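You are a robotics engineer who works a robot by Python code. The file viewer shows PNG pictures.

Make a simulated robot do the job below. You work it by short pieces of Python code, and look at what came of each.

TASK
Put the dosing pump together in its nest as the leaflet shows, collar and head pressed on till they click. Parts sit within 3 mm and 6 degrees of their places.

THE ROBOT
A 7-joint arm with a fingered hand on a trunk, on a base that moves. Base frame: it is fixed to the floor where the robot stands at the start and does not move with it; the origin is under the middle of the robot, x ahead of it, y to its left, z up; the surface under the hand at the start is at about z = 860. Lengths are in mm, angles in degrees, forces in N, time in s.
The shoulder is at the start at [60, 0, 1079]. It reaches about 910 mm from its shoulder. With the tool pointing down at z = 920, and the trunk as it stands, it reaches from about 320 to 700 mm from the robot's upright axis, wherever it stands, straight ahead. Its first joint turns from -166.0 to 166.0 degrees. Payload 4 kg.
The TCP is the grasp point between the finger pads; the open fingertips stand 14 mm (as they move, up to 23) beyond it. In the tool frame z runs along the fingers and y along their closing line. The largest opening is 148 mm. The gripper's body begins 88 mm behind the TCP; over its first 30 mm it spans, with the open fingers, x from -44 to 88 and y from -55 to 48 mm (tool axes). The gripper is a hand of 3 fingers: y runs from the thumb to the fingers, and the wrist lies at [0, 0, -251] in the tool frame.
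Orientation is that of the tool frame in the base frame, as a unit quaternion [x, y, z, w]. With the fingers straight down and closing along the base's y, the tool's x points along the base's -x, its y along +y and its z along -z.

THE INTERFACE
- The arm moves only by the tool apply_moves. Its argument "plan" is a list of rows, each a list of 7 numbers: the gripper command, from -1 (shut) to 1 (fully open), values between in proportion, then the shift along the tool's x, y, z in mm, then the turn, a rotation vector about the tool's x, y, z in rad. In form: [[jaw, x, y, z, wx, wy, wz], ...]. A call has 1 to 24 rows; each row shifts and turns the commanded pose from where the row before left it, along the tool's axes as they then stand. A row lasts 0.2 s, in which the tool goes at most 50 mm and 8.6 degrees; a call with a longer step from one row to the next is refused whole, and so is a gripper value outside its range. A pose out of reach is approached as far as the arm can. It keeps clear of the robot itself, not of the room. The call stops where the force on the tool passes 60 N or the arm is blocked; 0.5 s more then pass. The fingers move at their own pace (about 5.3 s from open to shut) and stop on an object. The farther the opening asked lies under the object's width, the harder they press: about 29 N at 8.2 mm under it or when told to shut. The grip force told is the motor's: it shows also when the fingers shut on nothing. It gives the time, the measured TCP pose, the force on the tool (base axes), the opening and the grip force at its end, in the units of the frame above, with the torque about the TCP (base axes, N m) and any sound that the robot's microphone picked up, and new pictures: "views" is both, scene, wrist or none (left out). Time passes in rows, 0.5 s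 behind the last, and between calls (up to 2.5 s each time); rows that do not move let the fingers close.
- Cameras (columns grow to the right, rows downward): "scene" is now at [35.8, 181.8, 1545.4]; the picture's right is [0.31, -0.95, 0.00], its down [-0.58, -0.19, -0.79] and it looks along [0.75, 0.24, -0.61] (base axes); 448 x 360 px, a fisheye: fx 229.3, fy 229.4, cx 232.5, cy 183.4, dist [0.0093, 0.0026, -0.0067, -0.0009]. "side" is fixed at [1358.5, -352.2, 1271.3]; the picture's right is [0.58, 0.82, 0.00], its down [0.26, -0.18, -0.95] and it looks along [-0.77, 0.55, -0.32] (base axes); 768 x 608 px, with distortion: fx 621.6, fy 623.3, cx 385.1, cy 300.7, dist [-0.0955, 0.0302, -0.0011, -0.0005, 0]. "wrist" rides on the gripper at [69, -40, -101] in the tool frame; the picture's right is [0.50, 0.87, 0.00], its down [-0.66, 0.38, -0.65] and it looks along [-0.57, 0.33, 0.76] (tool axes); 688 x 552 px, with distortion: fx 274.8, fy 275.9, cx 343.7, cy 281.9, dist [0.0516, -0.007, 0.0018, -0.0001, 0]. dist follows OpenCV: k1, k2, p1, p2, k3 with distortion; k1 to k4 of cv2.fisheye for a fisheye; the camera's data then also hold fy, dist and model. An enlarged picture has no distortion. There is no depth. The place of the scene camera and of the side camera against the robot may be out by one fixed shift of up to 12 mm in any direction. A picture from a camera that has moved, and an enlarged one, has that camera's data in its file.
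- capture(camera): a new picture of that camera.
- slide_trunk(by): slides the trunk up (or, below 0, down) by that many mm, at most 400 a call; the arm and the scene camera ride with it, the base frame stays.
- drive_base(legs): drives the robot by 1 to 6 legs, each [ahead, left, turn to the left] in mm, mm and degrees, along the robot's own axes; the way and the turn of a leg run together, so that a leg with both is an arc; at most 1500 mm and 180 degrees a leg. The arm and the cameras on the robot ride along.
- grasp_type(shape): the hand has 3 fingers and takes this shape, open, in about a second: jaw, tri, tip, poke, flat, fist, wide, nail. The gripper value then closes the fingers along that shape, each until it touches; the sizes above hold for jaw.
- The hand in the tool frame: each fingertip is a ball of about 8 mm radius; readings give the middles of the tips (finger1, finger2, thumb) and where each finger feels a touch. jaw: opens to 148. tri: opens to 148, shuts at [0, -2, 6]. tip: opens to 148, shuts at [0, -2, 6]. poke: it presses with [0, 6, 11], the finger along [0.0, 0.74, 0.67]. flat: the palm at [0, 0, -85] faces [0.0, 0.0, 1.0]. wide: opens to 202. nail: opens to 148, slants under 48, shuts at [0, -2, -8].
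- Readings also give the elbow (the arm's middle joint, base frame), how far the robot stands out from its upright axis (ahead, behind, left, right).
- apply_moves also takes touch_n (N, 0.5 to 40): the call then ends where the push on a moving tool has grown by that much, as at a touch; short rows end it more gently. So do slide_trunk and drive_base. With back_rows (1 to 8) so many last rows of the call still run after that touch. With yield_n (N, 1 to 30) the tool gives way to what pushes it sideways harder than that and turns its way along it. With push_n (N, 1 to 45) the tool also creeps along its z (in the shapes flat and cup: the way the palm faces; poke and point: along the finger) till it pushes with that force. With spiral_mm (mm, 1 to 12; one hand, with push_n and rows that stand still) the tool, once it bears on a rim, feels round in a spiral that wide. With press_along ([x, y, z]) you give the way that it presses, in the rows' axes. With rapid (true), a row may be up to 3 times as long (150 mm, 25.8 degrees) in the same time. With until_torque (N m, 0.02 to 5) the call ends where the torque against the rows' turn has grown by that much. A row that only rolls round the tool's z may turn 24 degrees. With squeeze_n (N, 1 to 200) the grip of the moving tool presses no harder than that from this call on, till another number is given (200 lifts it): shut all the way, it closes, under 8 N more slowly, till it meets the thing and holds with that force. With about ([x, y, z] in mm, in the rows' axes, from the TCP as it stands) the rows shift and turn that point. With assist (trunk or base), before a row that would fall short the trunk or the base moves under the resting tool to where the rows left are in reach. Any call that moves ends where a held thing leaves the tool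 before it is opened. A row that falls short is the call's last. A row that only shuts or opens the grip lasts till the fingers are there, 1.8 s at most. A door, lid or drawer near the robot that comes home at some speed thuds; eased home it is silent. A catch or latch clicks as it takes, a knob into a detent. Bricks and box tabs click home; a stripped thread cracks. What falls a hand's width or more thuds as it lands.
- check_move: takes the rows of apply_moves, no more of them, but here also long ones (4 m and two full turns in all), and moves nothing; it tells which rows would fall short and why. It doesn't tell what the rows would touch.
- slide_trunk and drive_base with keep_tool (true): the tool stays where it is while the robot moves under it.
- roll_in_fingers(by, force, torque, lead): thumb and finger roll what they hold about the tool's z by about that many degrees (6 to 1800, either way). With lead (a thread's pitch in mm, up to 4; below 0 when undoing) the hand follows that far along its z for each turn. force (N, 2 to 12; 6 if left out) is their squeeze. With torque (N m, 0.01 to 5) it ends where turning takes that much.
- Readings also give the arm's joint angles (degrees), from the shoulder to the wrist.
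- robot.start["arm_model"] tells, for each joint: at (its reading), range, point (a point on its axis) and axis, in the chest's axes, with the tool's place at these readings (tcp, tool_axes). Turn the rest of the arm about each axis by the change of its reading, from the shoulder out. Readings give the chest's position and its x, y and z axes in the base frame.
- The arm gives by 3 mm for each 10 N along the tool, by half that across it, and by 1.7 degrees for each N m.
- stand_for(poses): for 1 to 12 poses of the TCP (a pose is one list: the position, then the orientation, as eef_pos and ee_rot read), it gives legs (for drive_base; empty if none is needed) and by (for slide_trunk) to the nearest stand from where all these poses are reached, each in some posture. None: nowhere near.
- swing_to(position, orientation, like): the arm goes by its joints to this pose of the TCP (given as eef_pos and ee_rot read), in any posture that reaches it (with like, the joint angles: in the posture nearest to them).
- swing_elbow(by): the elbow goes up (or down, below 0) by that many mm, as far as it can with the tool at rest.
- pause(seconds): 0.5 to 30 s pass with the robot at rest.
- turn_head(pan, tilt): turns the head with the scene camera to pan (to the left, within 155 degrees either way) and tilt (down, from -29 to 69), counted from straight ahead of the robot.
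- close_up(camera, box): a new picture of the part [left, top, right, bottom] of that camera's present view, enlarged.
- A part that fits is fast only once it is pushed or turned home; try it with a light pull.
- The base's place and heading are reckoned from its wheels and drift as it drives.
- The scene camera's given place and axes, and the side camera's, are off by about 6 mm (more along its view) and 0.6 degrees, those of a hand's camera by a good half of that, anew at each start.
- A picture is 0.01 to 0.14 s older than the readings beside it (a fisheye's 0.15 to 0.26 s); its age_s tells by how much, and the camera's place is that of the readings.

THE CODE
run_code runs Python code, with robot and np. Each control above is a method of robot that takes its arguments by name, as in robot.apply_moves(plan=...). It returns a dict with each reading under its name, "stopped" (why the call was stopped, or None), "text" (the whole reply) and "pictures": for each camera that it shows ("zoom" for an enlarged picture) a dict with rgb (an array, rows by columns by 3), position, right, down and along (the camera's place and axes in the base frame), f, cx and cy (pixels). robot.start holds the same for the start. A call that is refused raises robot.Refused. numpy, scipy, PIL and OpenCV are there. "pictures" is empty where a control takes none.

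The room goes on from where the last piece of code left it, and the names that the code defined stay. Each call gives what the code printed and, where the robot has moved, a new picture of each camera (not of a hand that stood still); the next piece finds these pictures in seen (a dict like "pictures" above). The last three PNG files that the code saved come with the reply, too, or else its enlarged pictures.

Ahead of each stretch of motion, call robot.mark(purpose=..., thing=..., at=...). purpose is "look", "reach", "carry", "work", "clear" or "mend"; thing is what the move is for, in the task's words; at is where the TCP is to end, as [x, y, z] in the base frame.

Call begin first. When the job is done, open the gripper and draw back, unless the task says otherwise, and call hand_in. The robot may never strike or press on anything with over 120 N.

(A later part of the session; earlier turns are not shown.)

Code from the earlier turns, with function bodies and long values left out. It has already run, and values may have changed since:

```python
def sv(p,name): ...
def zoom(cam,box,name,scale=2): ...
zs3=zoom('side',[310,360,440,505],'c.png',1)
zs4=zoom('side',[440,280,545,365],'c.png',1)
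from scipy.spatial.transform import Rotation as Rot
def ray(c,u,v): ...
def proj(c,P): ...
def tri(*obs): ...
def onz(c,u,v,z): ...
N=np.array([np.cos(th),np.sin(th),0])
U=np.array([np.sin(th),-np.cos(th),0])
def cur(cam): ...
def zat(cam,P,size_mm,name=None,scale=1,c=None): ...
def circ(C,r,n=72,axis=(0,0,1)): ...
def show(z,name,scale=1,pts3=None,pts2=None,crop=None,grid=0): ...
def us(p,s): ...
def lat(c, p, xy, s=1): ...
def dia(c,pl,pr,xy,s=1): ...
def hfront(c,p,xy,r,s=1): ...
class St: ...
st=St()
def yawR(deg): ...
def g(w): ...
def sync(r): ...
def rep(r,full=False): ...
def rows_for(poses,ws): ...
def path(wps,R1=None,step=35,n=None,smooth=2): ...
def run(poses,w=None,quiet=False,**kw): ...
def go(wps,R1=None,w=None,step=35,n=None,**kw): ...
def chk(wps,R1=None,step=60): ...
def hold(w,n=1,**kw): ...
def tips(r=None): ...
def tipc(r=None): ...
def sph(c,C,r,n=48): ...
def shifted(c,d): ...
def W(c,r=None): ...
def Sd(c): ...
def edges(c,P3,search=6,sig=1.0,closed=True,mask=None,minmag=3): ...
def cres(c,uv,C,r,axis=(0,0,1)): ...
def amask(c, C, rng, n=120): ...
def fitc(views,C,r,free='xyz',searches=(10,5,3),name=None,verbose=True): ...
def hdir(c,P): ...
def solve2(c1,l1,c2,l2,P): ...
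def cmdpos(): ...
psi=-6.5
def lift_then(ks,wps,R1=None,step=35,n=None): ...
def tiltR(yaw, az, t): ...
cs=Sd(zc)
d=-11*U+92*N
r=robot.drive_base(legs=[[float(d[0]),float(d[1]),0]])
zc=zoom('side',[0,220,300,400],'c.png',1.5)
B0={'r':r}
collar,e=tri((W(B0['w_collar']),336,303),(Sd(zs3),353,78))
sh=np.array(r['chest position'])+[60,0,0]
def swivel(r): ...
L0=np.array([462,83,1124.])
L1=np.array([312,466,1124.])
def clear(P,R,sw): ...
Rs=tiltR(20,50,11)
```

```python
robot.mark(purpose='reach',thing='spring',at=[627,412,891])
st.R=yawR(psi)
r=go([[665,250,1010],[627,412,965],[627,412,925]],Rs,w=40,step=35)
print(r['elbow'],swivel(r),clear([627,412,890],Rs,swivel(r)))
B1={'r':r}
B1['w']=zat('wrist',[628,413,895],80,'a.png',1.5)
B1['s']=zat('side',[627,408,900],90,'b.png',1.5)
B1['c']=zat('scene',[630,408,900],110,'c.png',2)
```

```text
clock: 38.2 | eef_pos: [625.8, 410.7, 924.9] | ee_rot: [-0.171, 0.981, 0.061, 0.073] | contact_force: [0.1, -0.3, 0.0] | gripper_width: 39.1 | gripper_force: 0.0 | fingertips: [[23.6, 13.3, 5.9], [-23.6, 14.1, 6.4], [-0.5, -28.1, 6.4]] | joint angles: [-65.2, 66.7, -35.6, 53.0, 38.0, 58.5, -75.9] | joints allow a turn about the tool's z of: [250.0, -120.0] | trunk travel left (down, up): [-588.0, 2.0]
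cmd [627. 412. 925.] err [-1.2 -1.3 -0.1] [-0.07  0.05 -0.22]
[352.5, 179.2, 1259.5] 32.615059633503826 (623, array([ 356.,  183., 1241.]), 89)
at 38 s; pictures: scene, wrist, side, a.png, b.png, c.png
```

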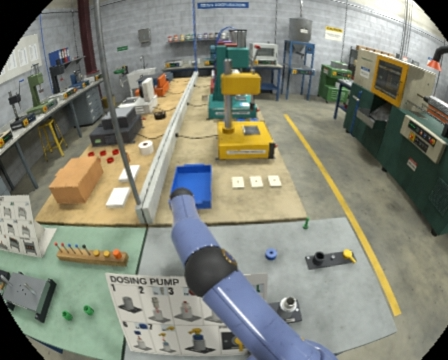

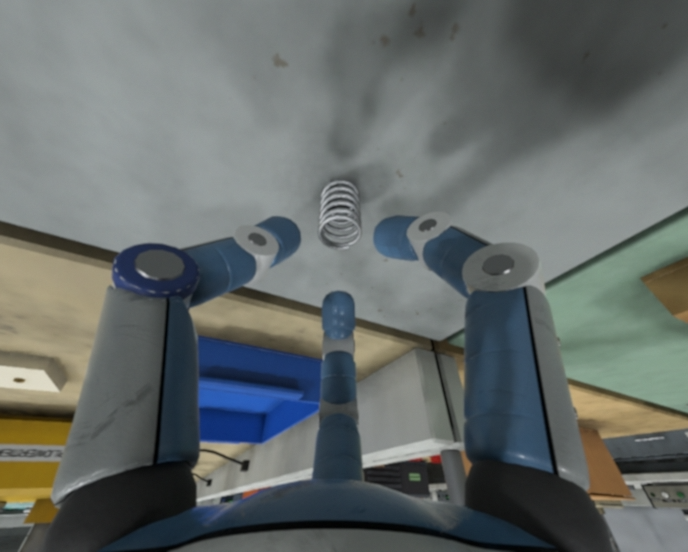

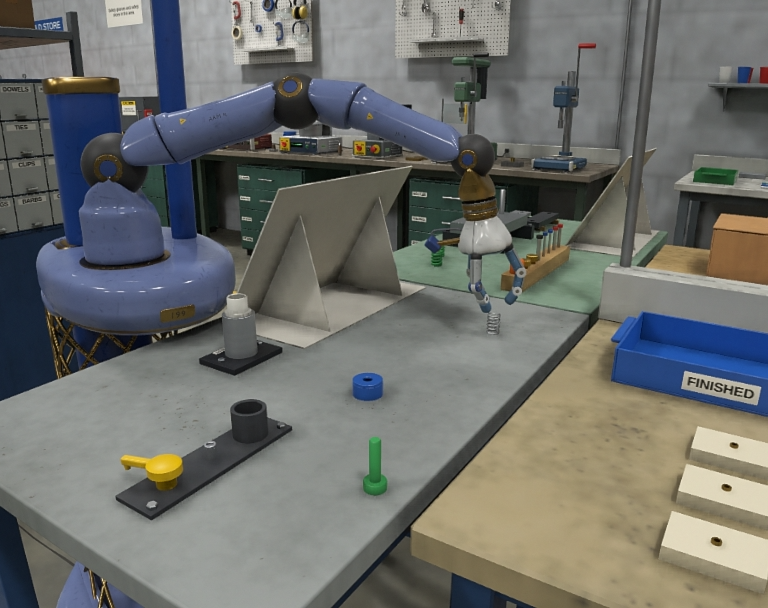

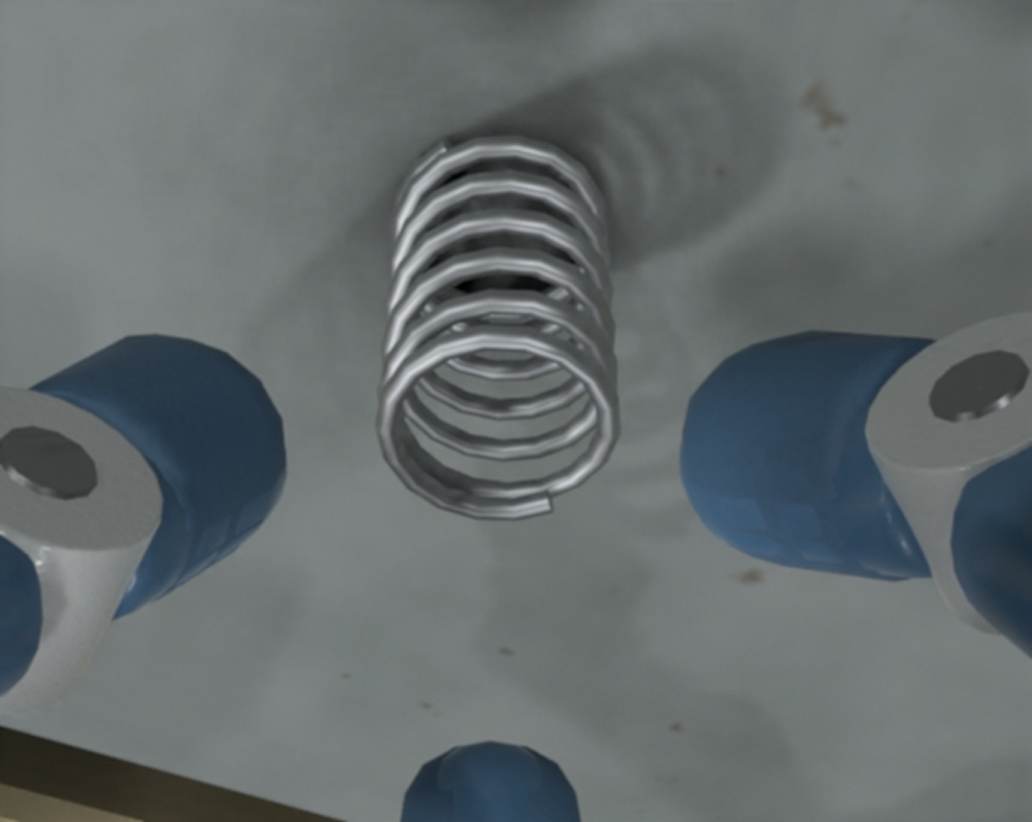

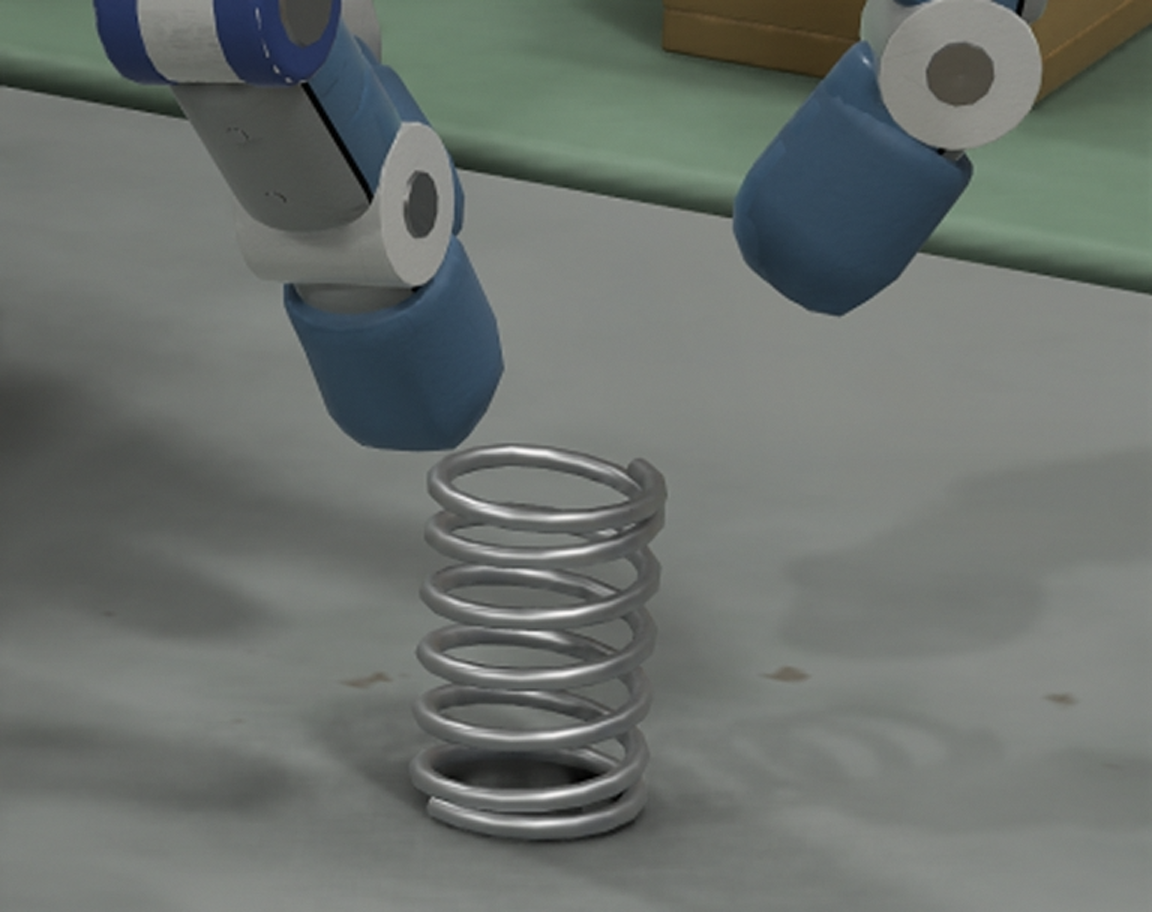

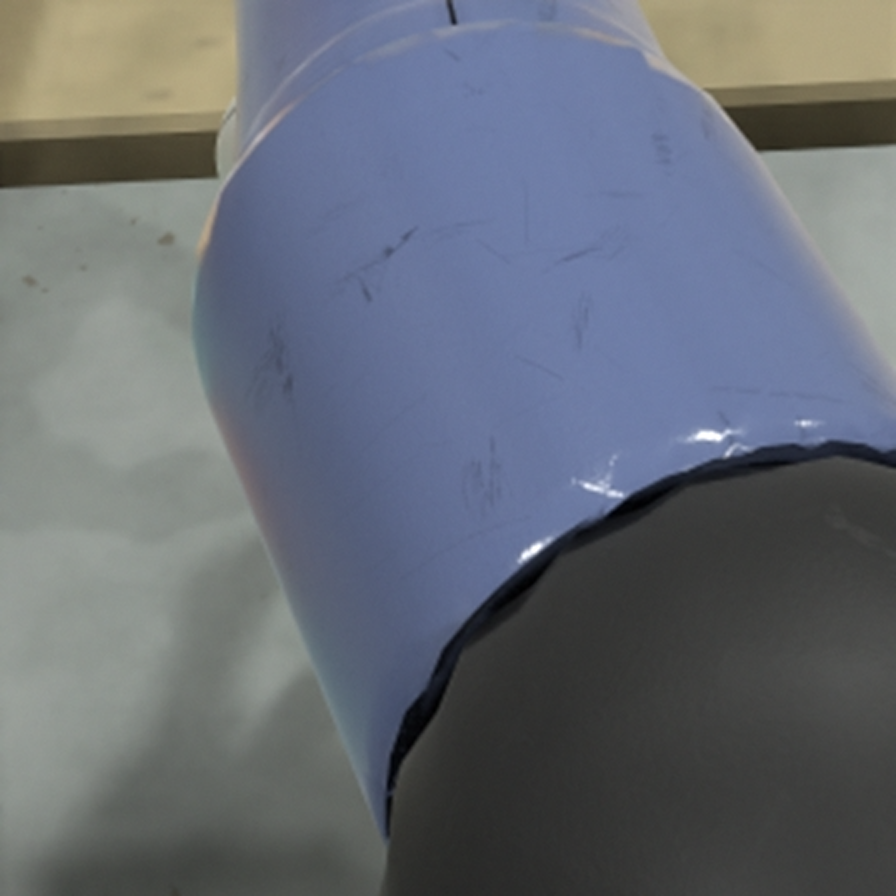

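```python
CAMT=np.array([69.0,-39.85,-100.8])
RT=np.array([.5,.8660,0]); DT=np.array([-.6550,.3782,-.6542]); AT=np.cross(RT,DT)
def WT(c,p=None,R=None):
    p=st.p if p is None else p; R=Rot.from_quat(st.r['ee_rot']) if R is None else R
    c=dict(c); c.update(right=R.apply(RT),down=R.apply(DT),along=R.apply(AT),position=p+R.apply(CAMT+3.2*RT+0.6*DT)); return c
def tipsc(): return st.p+Rot.from_quat(st.r['ee_rot']).apply(np.array(st.r['fingertips']))
cw=WT(B1['w']);cs=Sd(B1['s']); print(cw['along'],B1['w']['along'])
T=tipsc()
show(cw,'a.png',1.5,pts3=[sph(cw,t,8) for t in T]+[T])
show(cs,'b.png',1.5,pts3=[sph(cs,t,8) for t in T]+[T]); print(proj(cs,T)*1.5)
```

```text
[ 0.51  0.6  -0.62] [ 0.51  0.6  -0.62]
[[419.66 188.69]
 [847.96 201.57]
 [456.24 344.96]]
at 38 s; pictures: a.png, b.png
```

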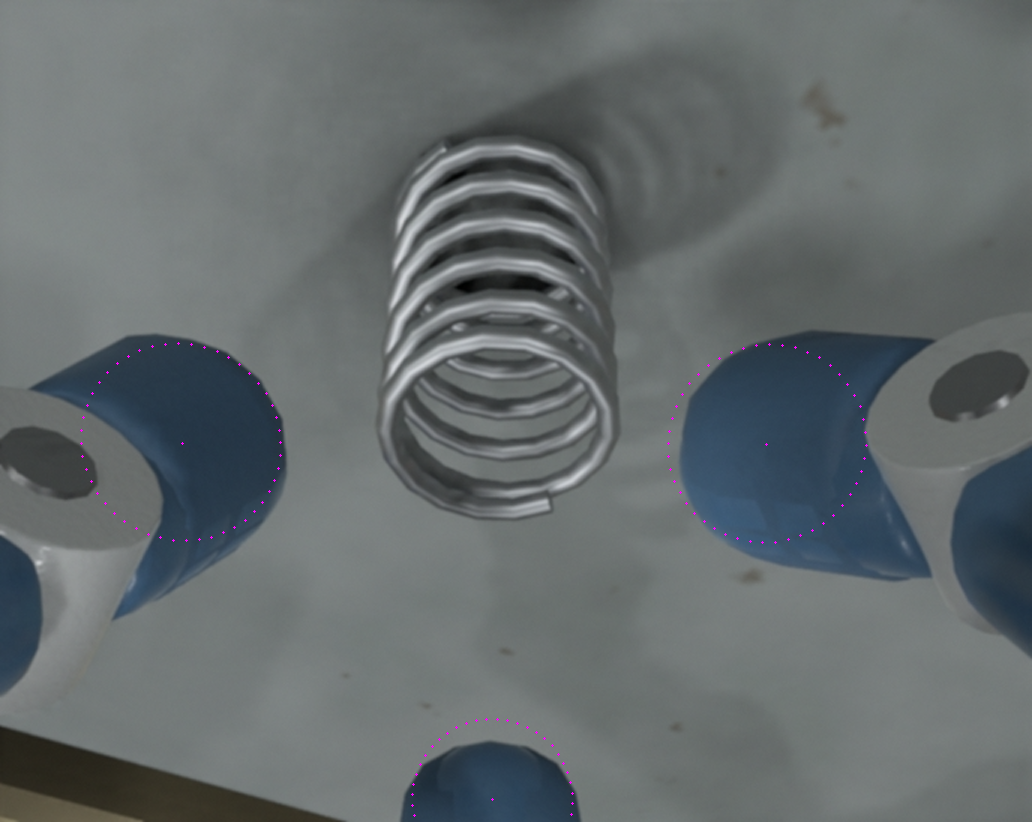

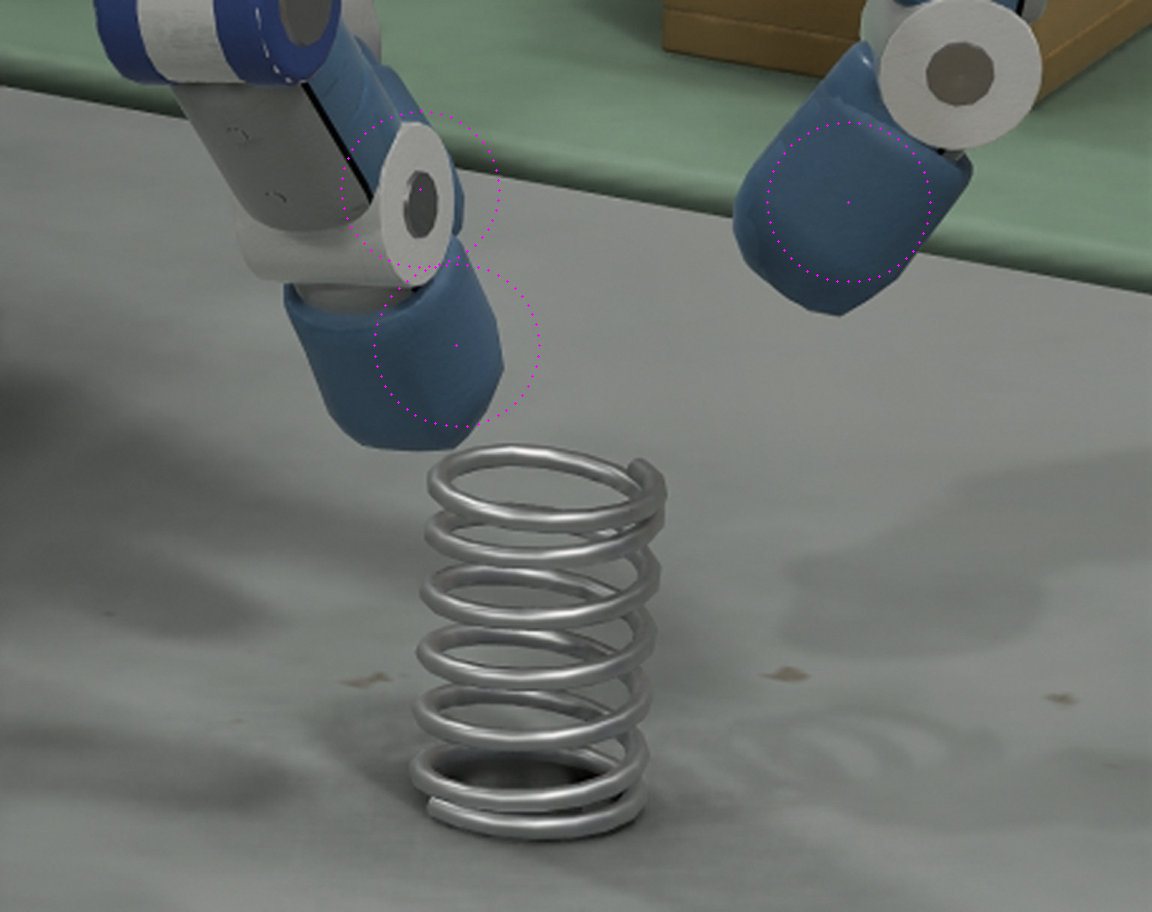

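```python
top,e=tri((cw,*us((498-4,421-3),1.5)),(cs,*us((548+35,488-27),1.5)));print(top,e)
bot,e=tri((cw,*us((501-3,222-3),1.5)),(cs,*us((529+35,792-27),1.5)));print(bot,e)
l1=lat(cw,(499-4,380),top,1.5)[0]; l2=lat(cs,(542+35,590-27),top,1.5)[0]
ax=top[:2]+solve2(cw,l1,cs,l2,top); print('axis',ax)
tgt=np.array([ax[0],ax[1],top[2]-8])-Rs.apply([0,0,6]); print(tgt)
```

```text
[628.75 415.06 895.43] [0.0, 0.0]
[628.62 415.07 862.3 ] [0.1, 0.1]
axis [628.75 415.11]
[628.01 414.23 893.32]
at 38 s; pictures: none, as the robot has not moved
```

```python
robot.mark(purpose='reach',thing='spring',at=[628,414.2,892.5])
r=go([[628,414.2,912],[628,414.2,892.5]],n=4,w=36)
print(tipc(),r['elbow'])
B2={'r':r}
B2['w']=zat('wrist',[628,413,885],70,'a.png',1.5)
B2['s']=zat('side',[627,408,890],80,'b.png',1.5)
```

```text
clock: 39.5 | eef_pos: [627.8, 414.4, 891.8] | ee_rot: [-0.171, 0.981, 0.061, 0.073] | contact_force: [-0.7, 0.9, -0.3] | gripper_width: 36.5 | gripper_force: 0.1 | fingertips: [[22.4, 13.2, 4.7], [-22.0, 12.1, 5.6], [0.4, -26.7, 5.1]] | joint angles: [-64.3, 70.1, -34.2, 51.5, 38.2, 56.1, -75.6] | joints allow a turn about the tool's z of: [250.0, -120.0] | trunk travel left (down, up): [-588.0, 2.0]
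cmd [628.  414.2 892.5] err [-0.2  0.2 -0.7] [-0.07  0.05 -0.22]
(array([ 0.53, -0.76]), np.float64(25.94262220656599)) [358.2, 178.8, 1242.0]
at 39 s; pictures: scene, wrist, side, a.png, b.png
```

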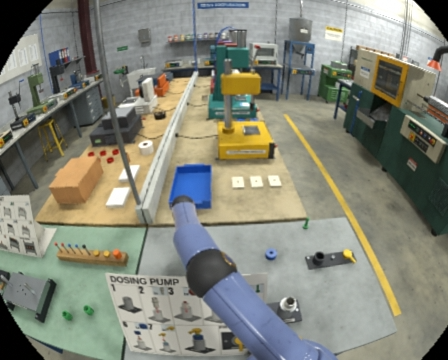

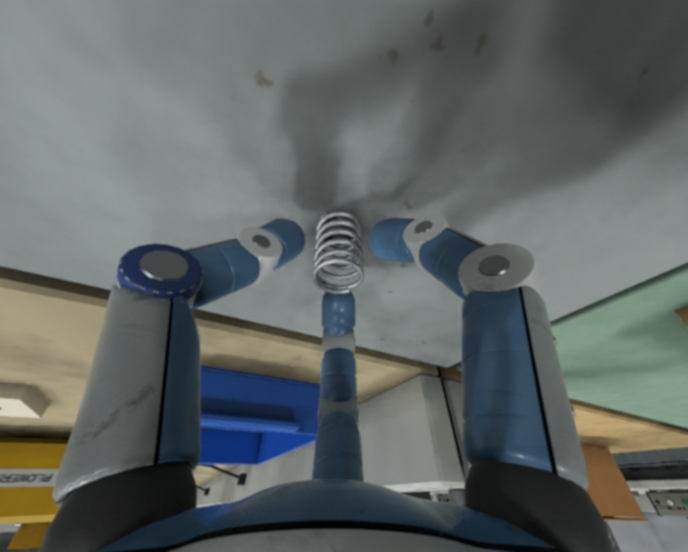

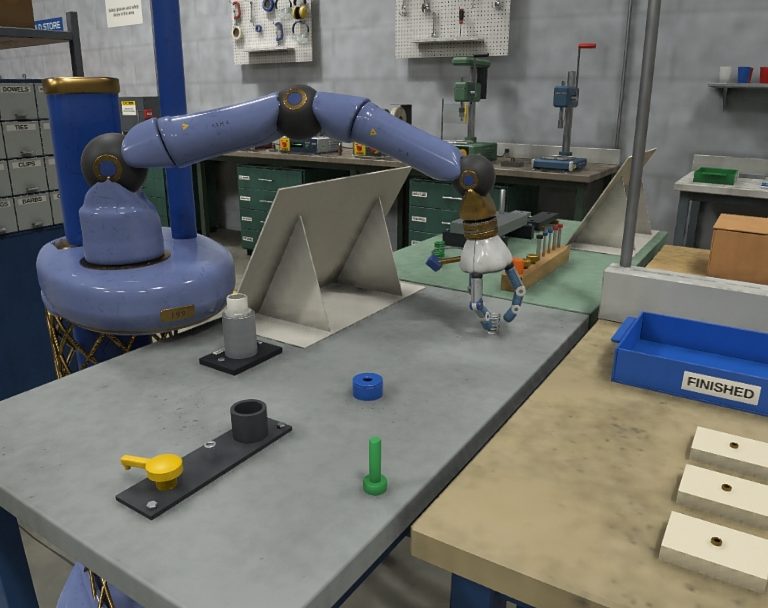

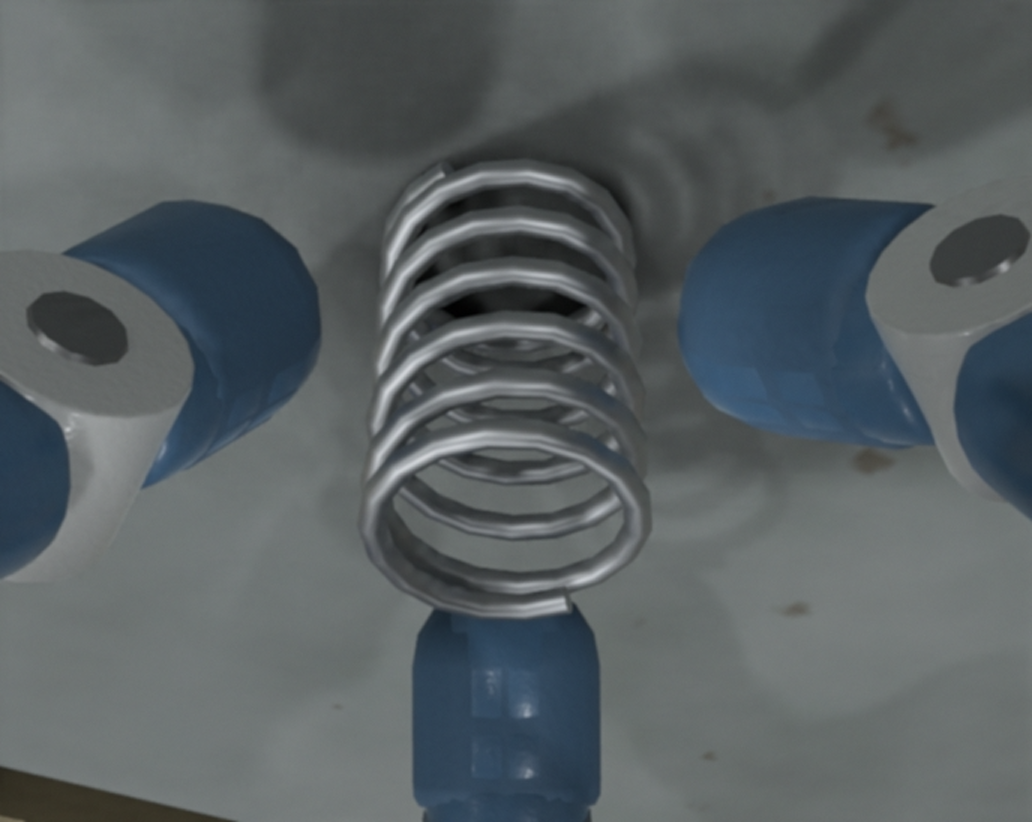

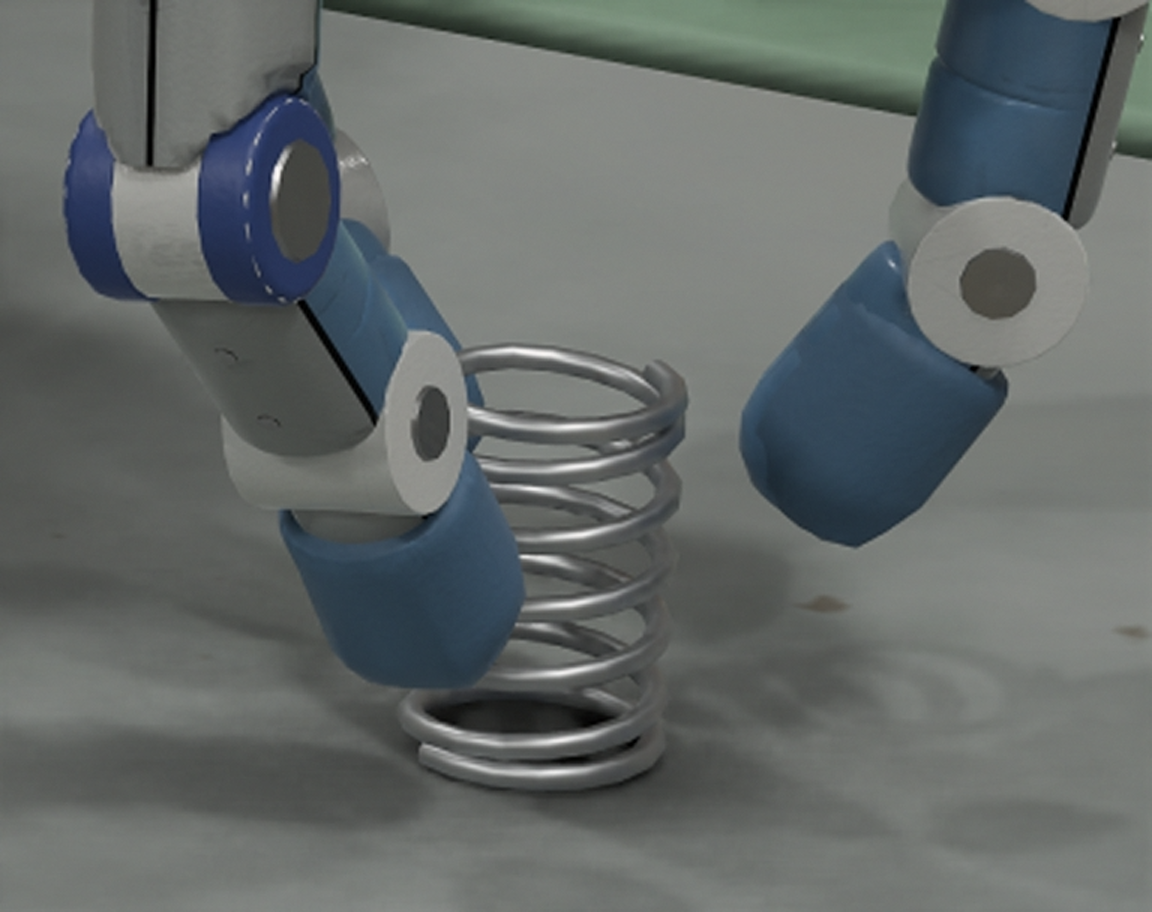

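```python
r=hold(0,2,squeeze_n=6)
print(tipc())
B3={'r':r}
B3['w']=zat('wrist',[628,413,885],70,'a.png',1.5)
B3['s']=zat('side',[627,408,890],80,'b.png',1.5)
```

```text
clock: 40.8 | eef_pos: [627.9, 414.3, 892.0] | ee_rot: [-0.171, 0.981, 0.061, 0.073] | contact_force: [0.3, -0.1, -1.1] | mean force: [0.06, -0.13, -0.08] | gripper_width: 22.7 | gripper_force: 6.6 | fingertips: [[17.1, 8.5, 4.9], [-15.0, 8.8, 4.6], [-0.2, -18.5, 5.3]] | touch: [[12.0, 7.3, 6.6], [-10.3, 5.9, 4.9], [1.0, -11.8, 6.3]] | joint angles: [-64.3, 70.1, -34.2, 51.5, 38.2, 56.1, -75.6] | joints allow a turn about the tool's z of: [250.0, -120.0] | trunk travel left (down, up): [-588.0, 2.0]
cmd [628.  414.2 892.5] err [-0.1  0.1 -0.5] [-0.07  0.05 -0.22]
(array([ 0.97, -0.21]), np.float64(18.331708841327103))
at 41 s; pictures: scene, wrist, side, a.png, b.png
```

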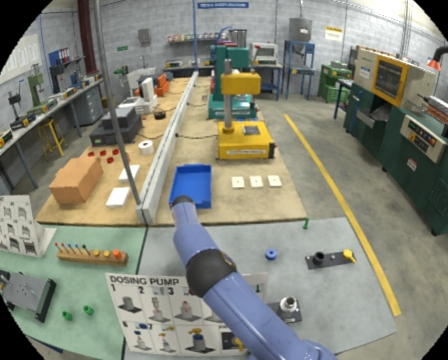

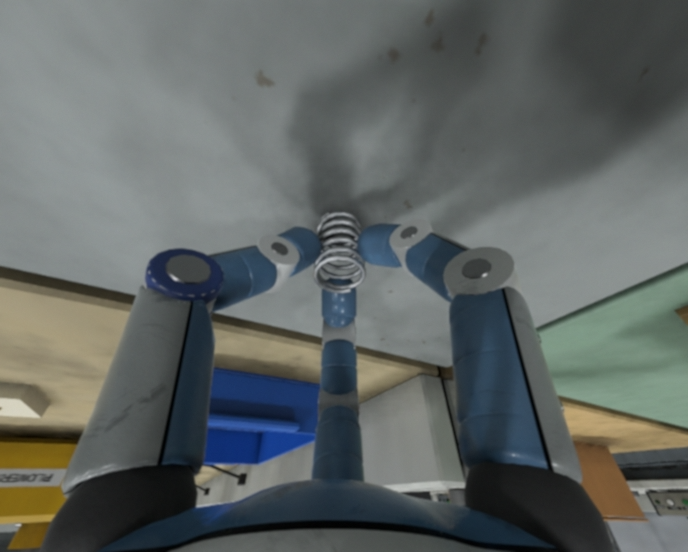

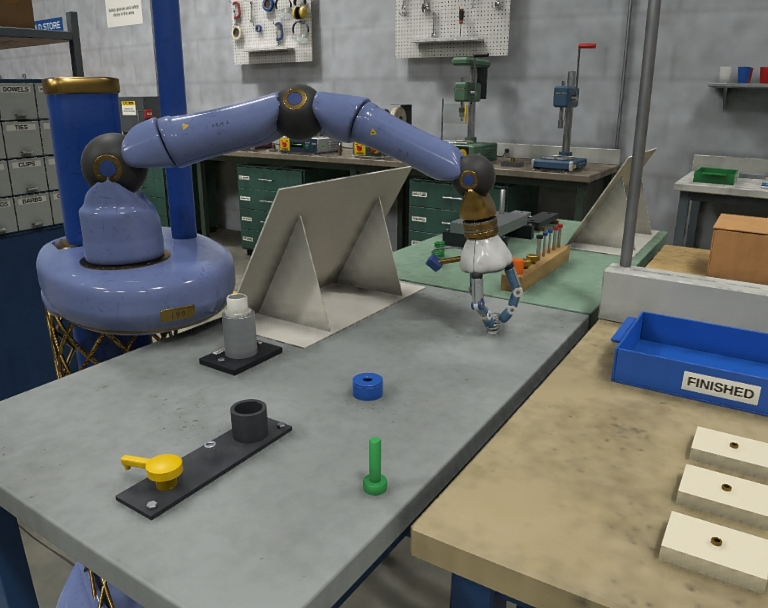

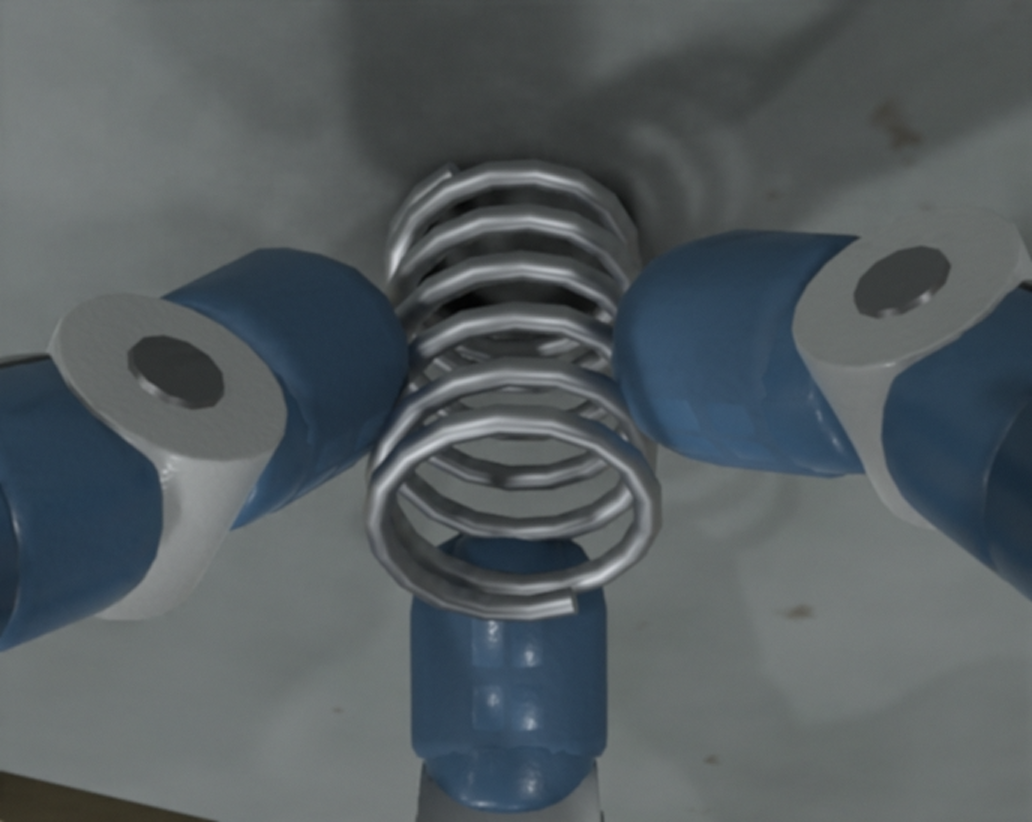

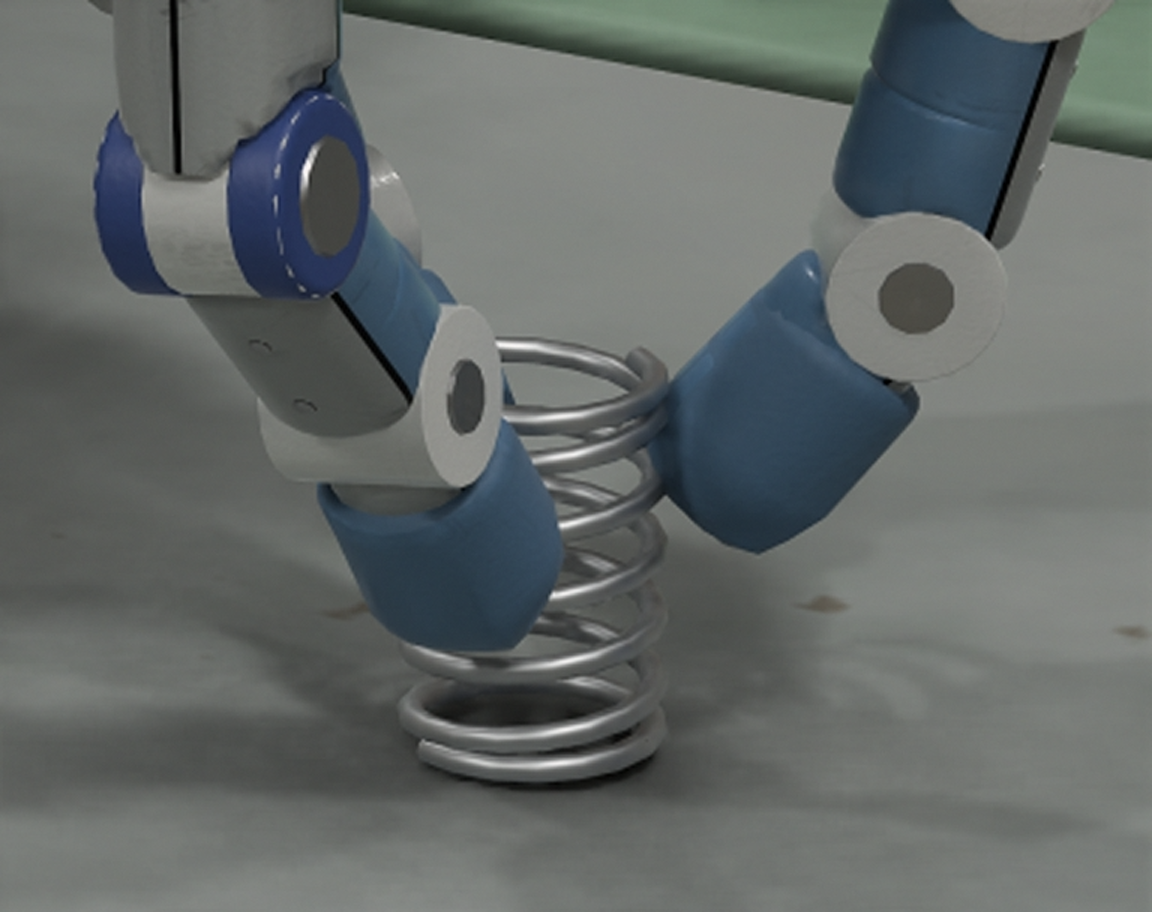

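```python
def un(u,n,z): return u*U+n*N+[0,0,z]
nest=np.array([476.5,-3.5,966.])
Rn=tiltR(35,65,8.2)
off=Rn.apply([0.6,0,5]); hov=np.array([nest[0]-off[0],nest[1]-off[1],1006])
robot.mark(purpose='carry',thing='spring',at=[float(hov[0]),float(hov[1]),984])
ps=lift_then((5,16),[st.p+[0,0,70],un(90,680,1020),un(195,570,1040),hov+[0,0,34],hov],Rn,step=38)
print(len(ps),robot.check_move(plan=rows_for(ps[:24],[0]*24))['text'])
r=run(ps)
print(tipc())
B4={'r':r}
B4['w']=zat('wrist',[476,-4,985],75,'a.png',1.5)
B4['s']=zat('side',[474,-8,987],70,'b.png',1.5)
```

```text
19 every row is in reach
fingertips at the last pose, as now bent (base frame): [[458.0, -5.0, 1000.0], [484.0, 13.0, 1004.0], [487.0, -18.0, 1000.0]]
clock: 45.2 | eef_pos: [477.1, -1.9, 1007.0] | ee_rot: [-0.297, 0.952, 0.054, 0.049] | contact_force: [0.5, -0.8, -0.8] | gripper_width: 22.7 | gripper_force: 3.8 | fingertips: [[17.1, 8.5, 4.9], [-14.1, 7.6, 5.7], [-0.2, -18.5, 5.3]] | touch: [[12.6, 5.7, 5.7], [-10.4, 6.1, 3.5], [1.6, -11.4, 6.8]] | joint angles: [-58.7, 2.2, -44.5, 140.8, 14.8, 33.2, -122.5] | joints allow a turn about the tool's z of: [350.0, -50.0] | trunk travel left (down, up): [-588.0, 2.0]
cmd [ 476.69   -3.81 1006.  ] err [0.41 1.91 1.  ] [ 0.18 -0.01 -0.34]
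(array([ 1.75, -0.71]), np.float64(17.89809599766249))
at 45 s; pictures: scene, wrist, side, a.png, b.png
```

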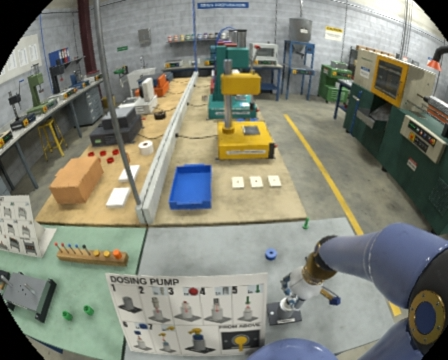

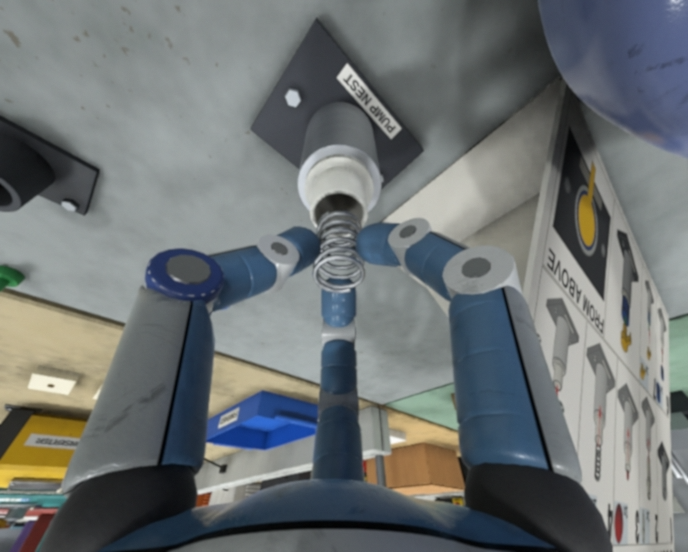

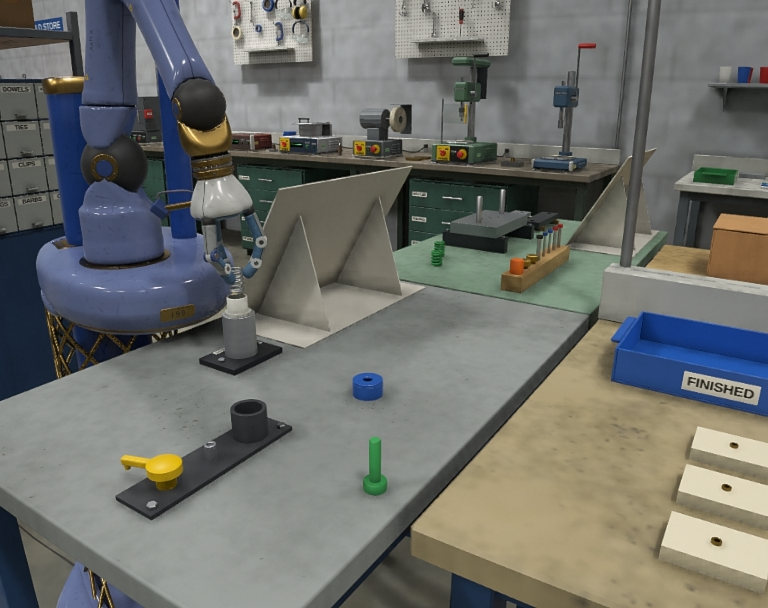

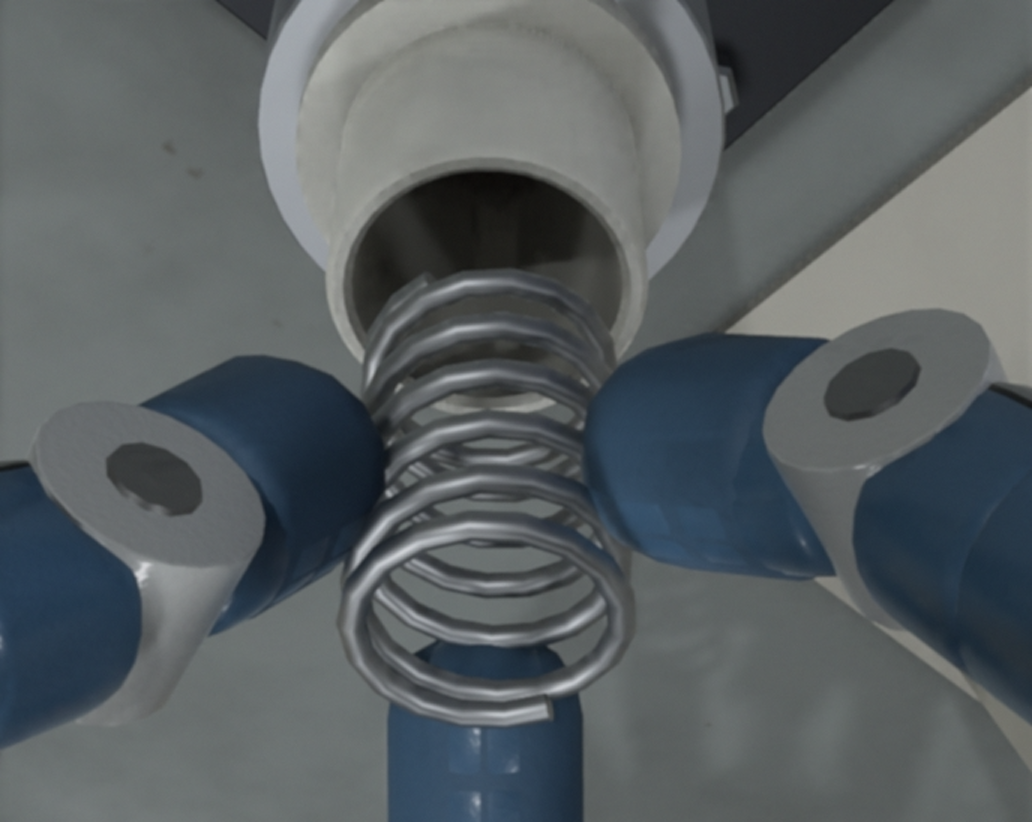

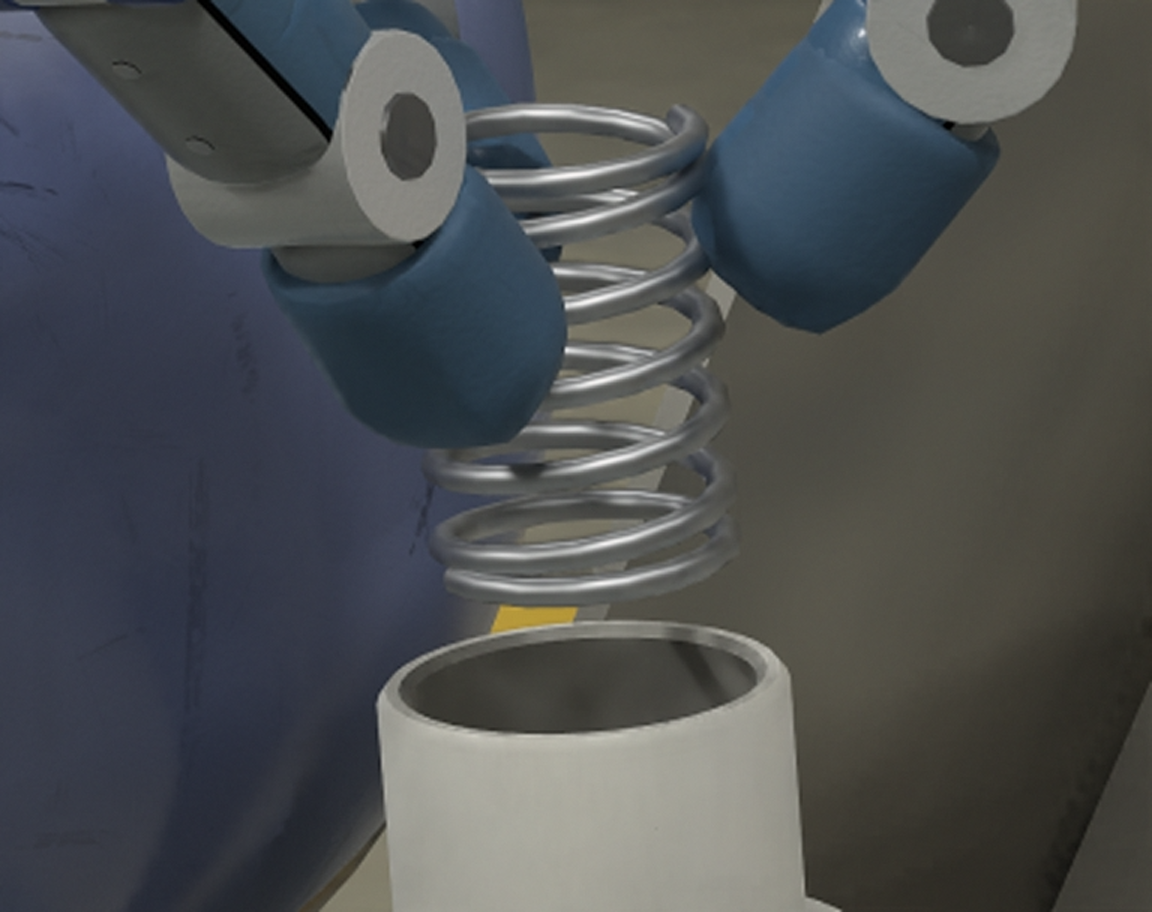

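```python
cw=WT(B4['w']);cs=Sd(B4['s'])
a=dia(cs,(378,720),(792,700),nest,1.5); b=dia(cs,(429,545),(737,520),nest,1.5)
c_=dia(cw,(326,290),(648,290),nest,1.5); d_=dia(cw,(362,385),(616,385),nest,1.5)
o=solve2(cs,b[1]-a[1],cw,d_[1]-c_[1],nest); print(a,b,c_,d_,o)
print('mouth',tri((cw,*us((487,286),1.5)),(cs,*us((585,680),1.5))),'lowest tip over rim',tipsc()[:,2].min()-8.5-966)
p=st.p.copy(); p[:2]-=o
robot.mark(purpose='carry',thing='spring',at=[float(p[0]),float(p[1]),984])
r=run([(np.array([p[0],p[1],z]),st.R) for z in (1002,998,994,990,986.5,984)],touch_n=3)
B5={'r':r}
B5['w']=zat('wrist',[476,-4,975],75,'a.png',1.5)
B5['s']=zat('side',[474,-8,977],70,'b.png',1.5)
```

```text
[ 31.89  -0.9  963.75] [ 23.68   0.   978.37] [ 32.09  -0.25 967.82] [ 23.88  -0.55 980.91] [0.13 0.92]
mouth (array([475.7 ,  -4.43, 965.74]), [0.5, 0.5]) lowest tip over rim 24.91758158887012
clock: 46.9 | eef_pos: [475.9, -4.1, 984.3] | ee_rot: [-0.297, 0.952, 0.054, 0.049] | contact_force: [-0.6, 0.3, -0.2] | gripper_width: 23.3 | gripper_force: 4.3 | fingertips: [[17.1, 8.5, 4.9], [-14.6, 9.4, 6.3], [-0.2, -18.5, 5.3]] | touch: [[10.7, 7.0, 5.9], [-10.0, 5.6, 5.3], [1.4, -12.3, 6.4]] | joint angles: [-55.8, 7.0, -42.8, 142.3, 23.4, 29.4, -131.5] | joints allow a turn about the tool's z of: [350.0, -40.0] | trunk travel left (down, up): [-588.0, 2.0]
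cmd [476.56  -4.73 984.  ] err [-0.66  0.63  0.3 ] [ 0.18 -0.01 -0.34]
at 47 s; pictures: scene, wrist, side, a.png, b.png
```

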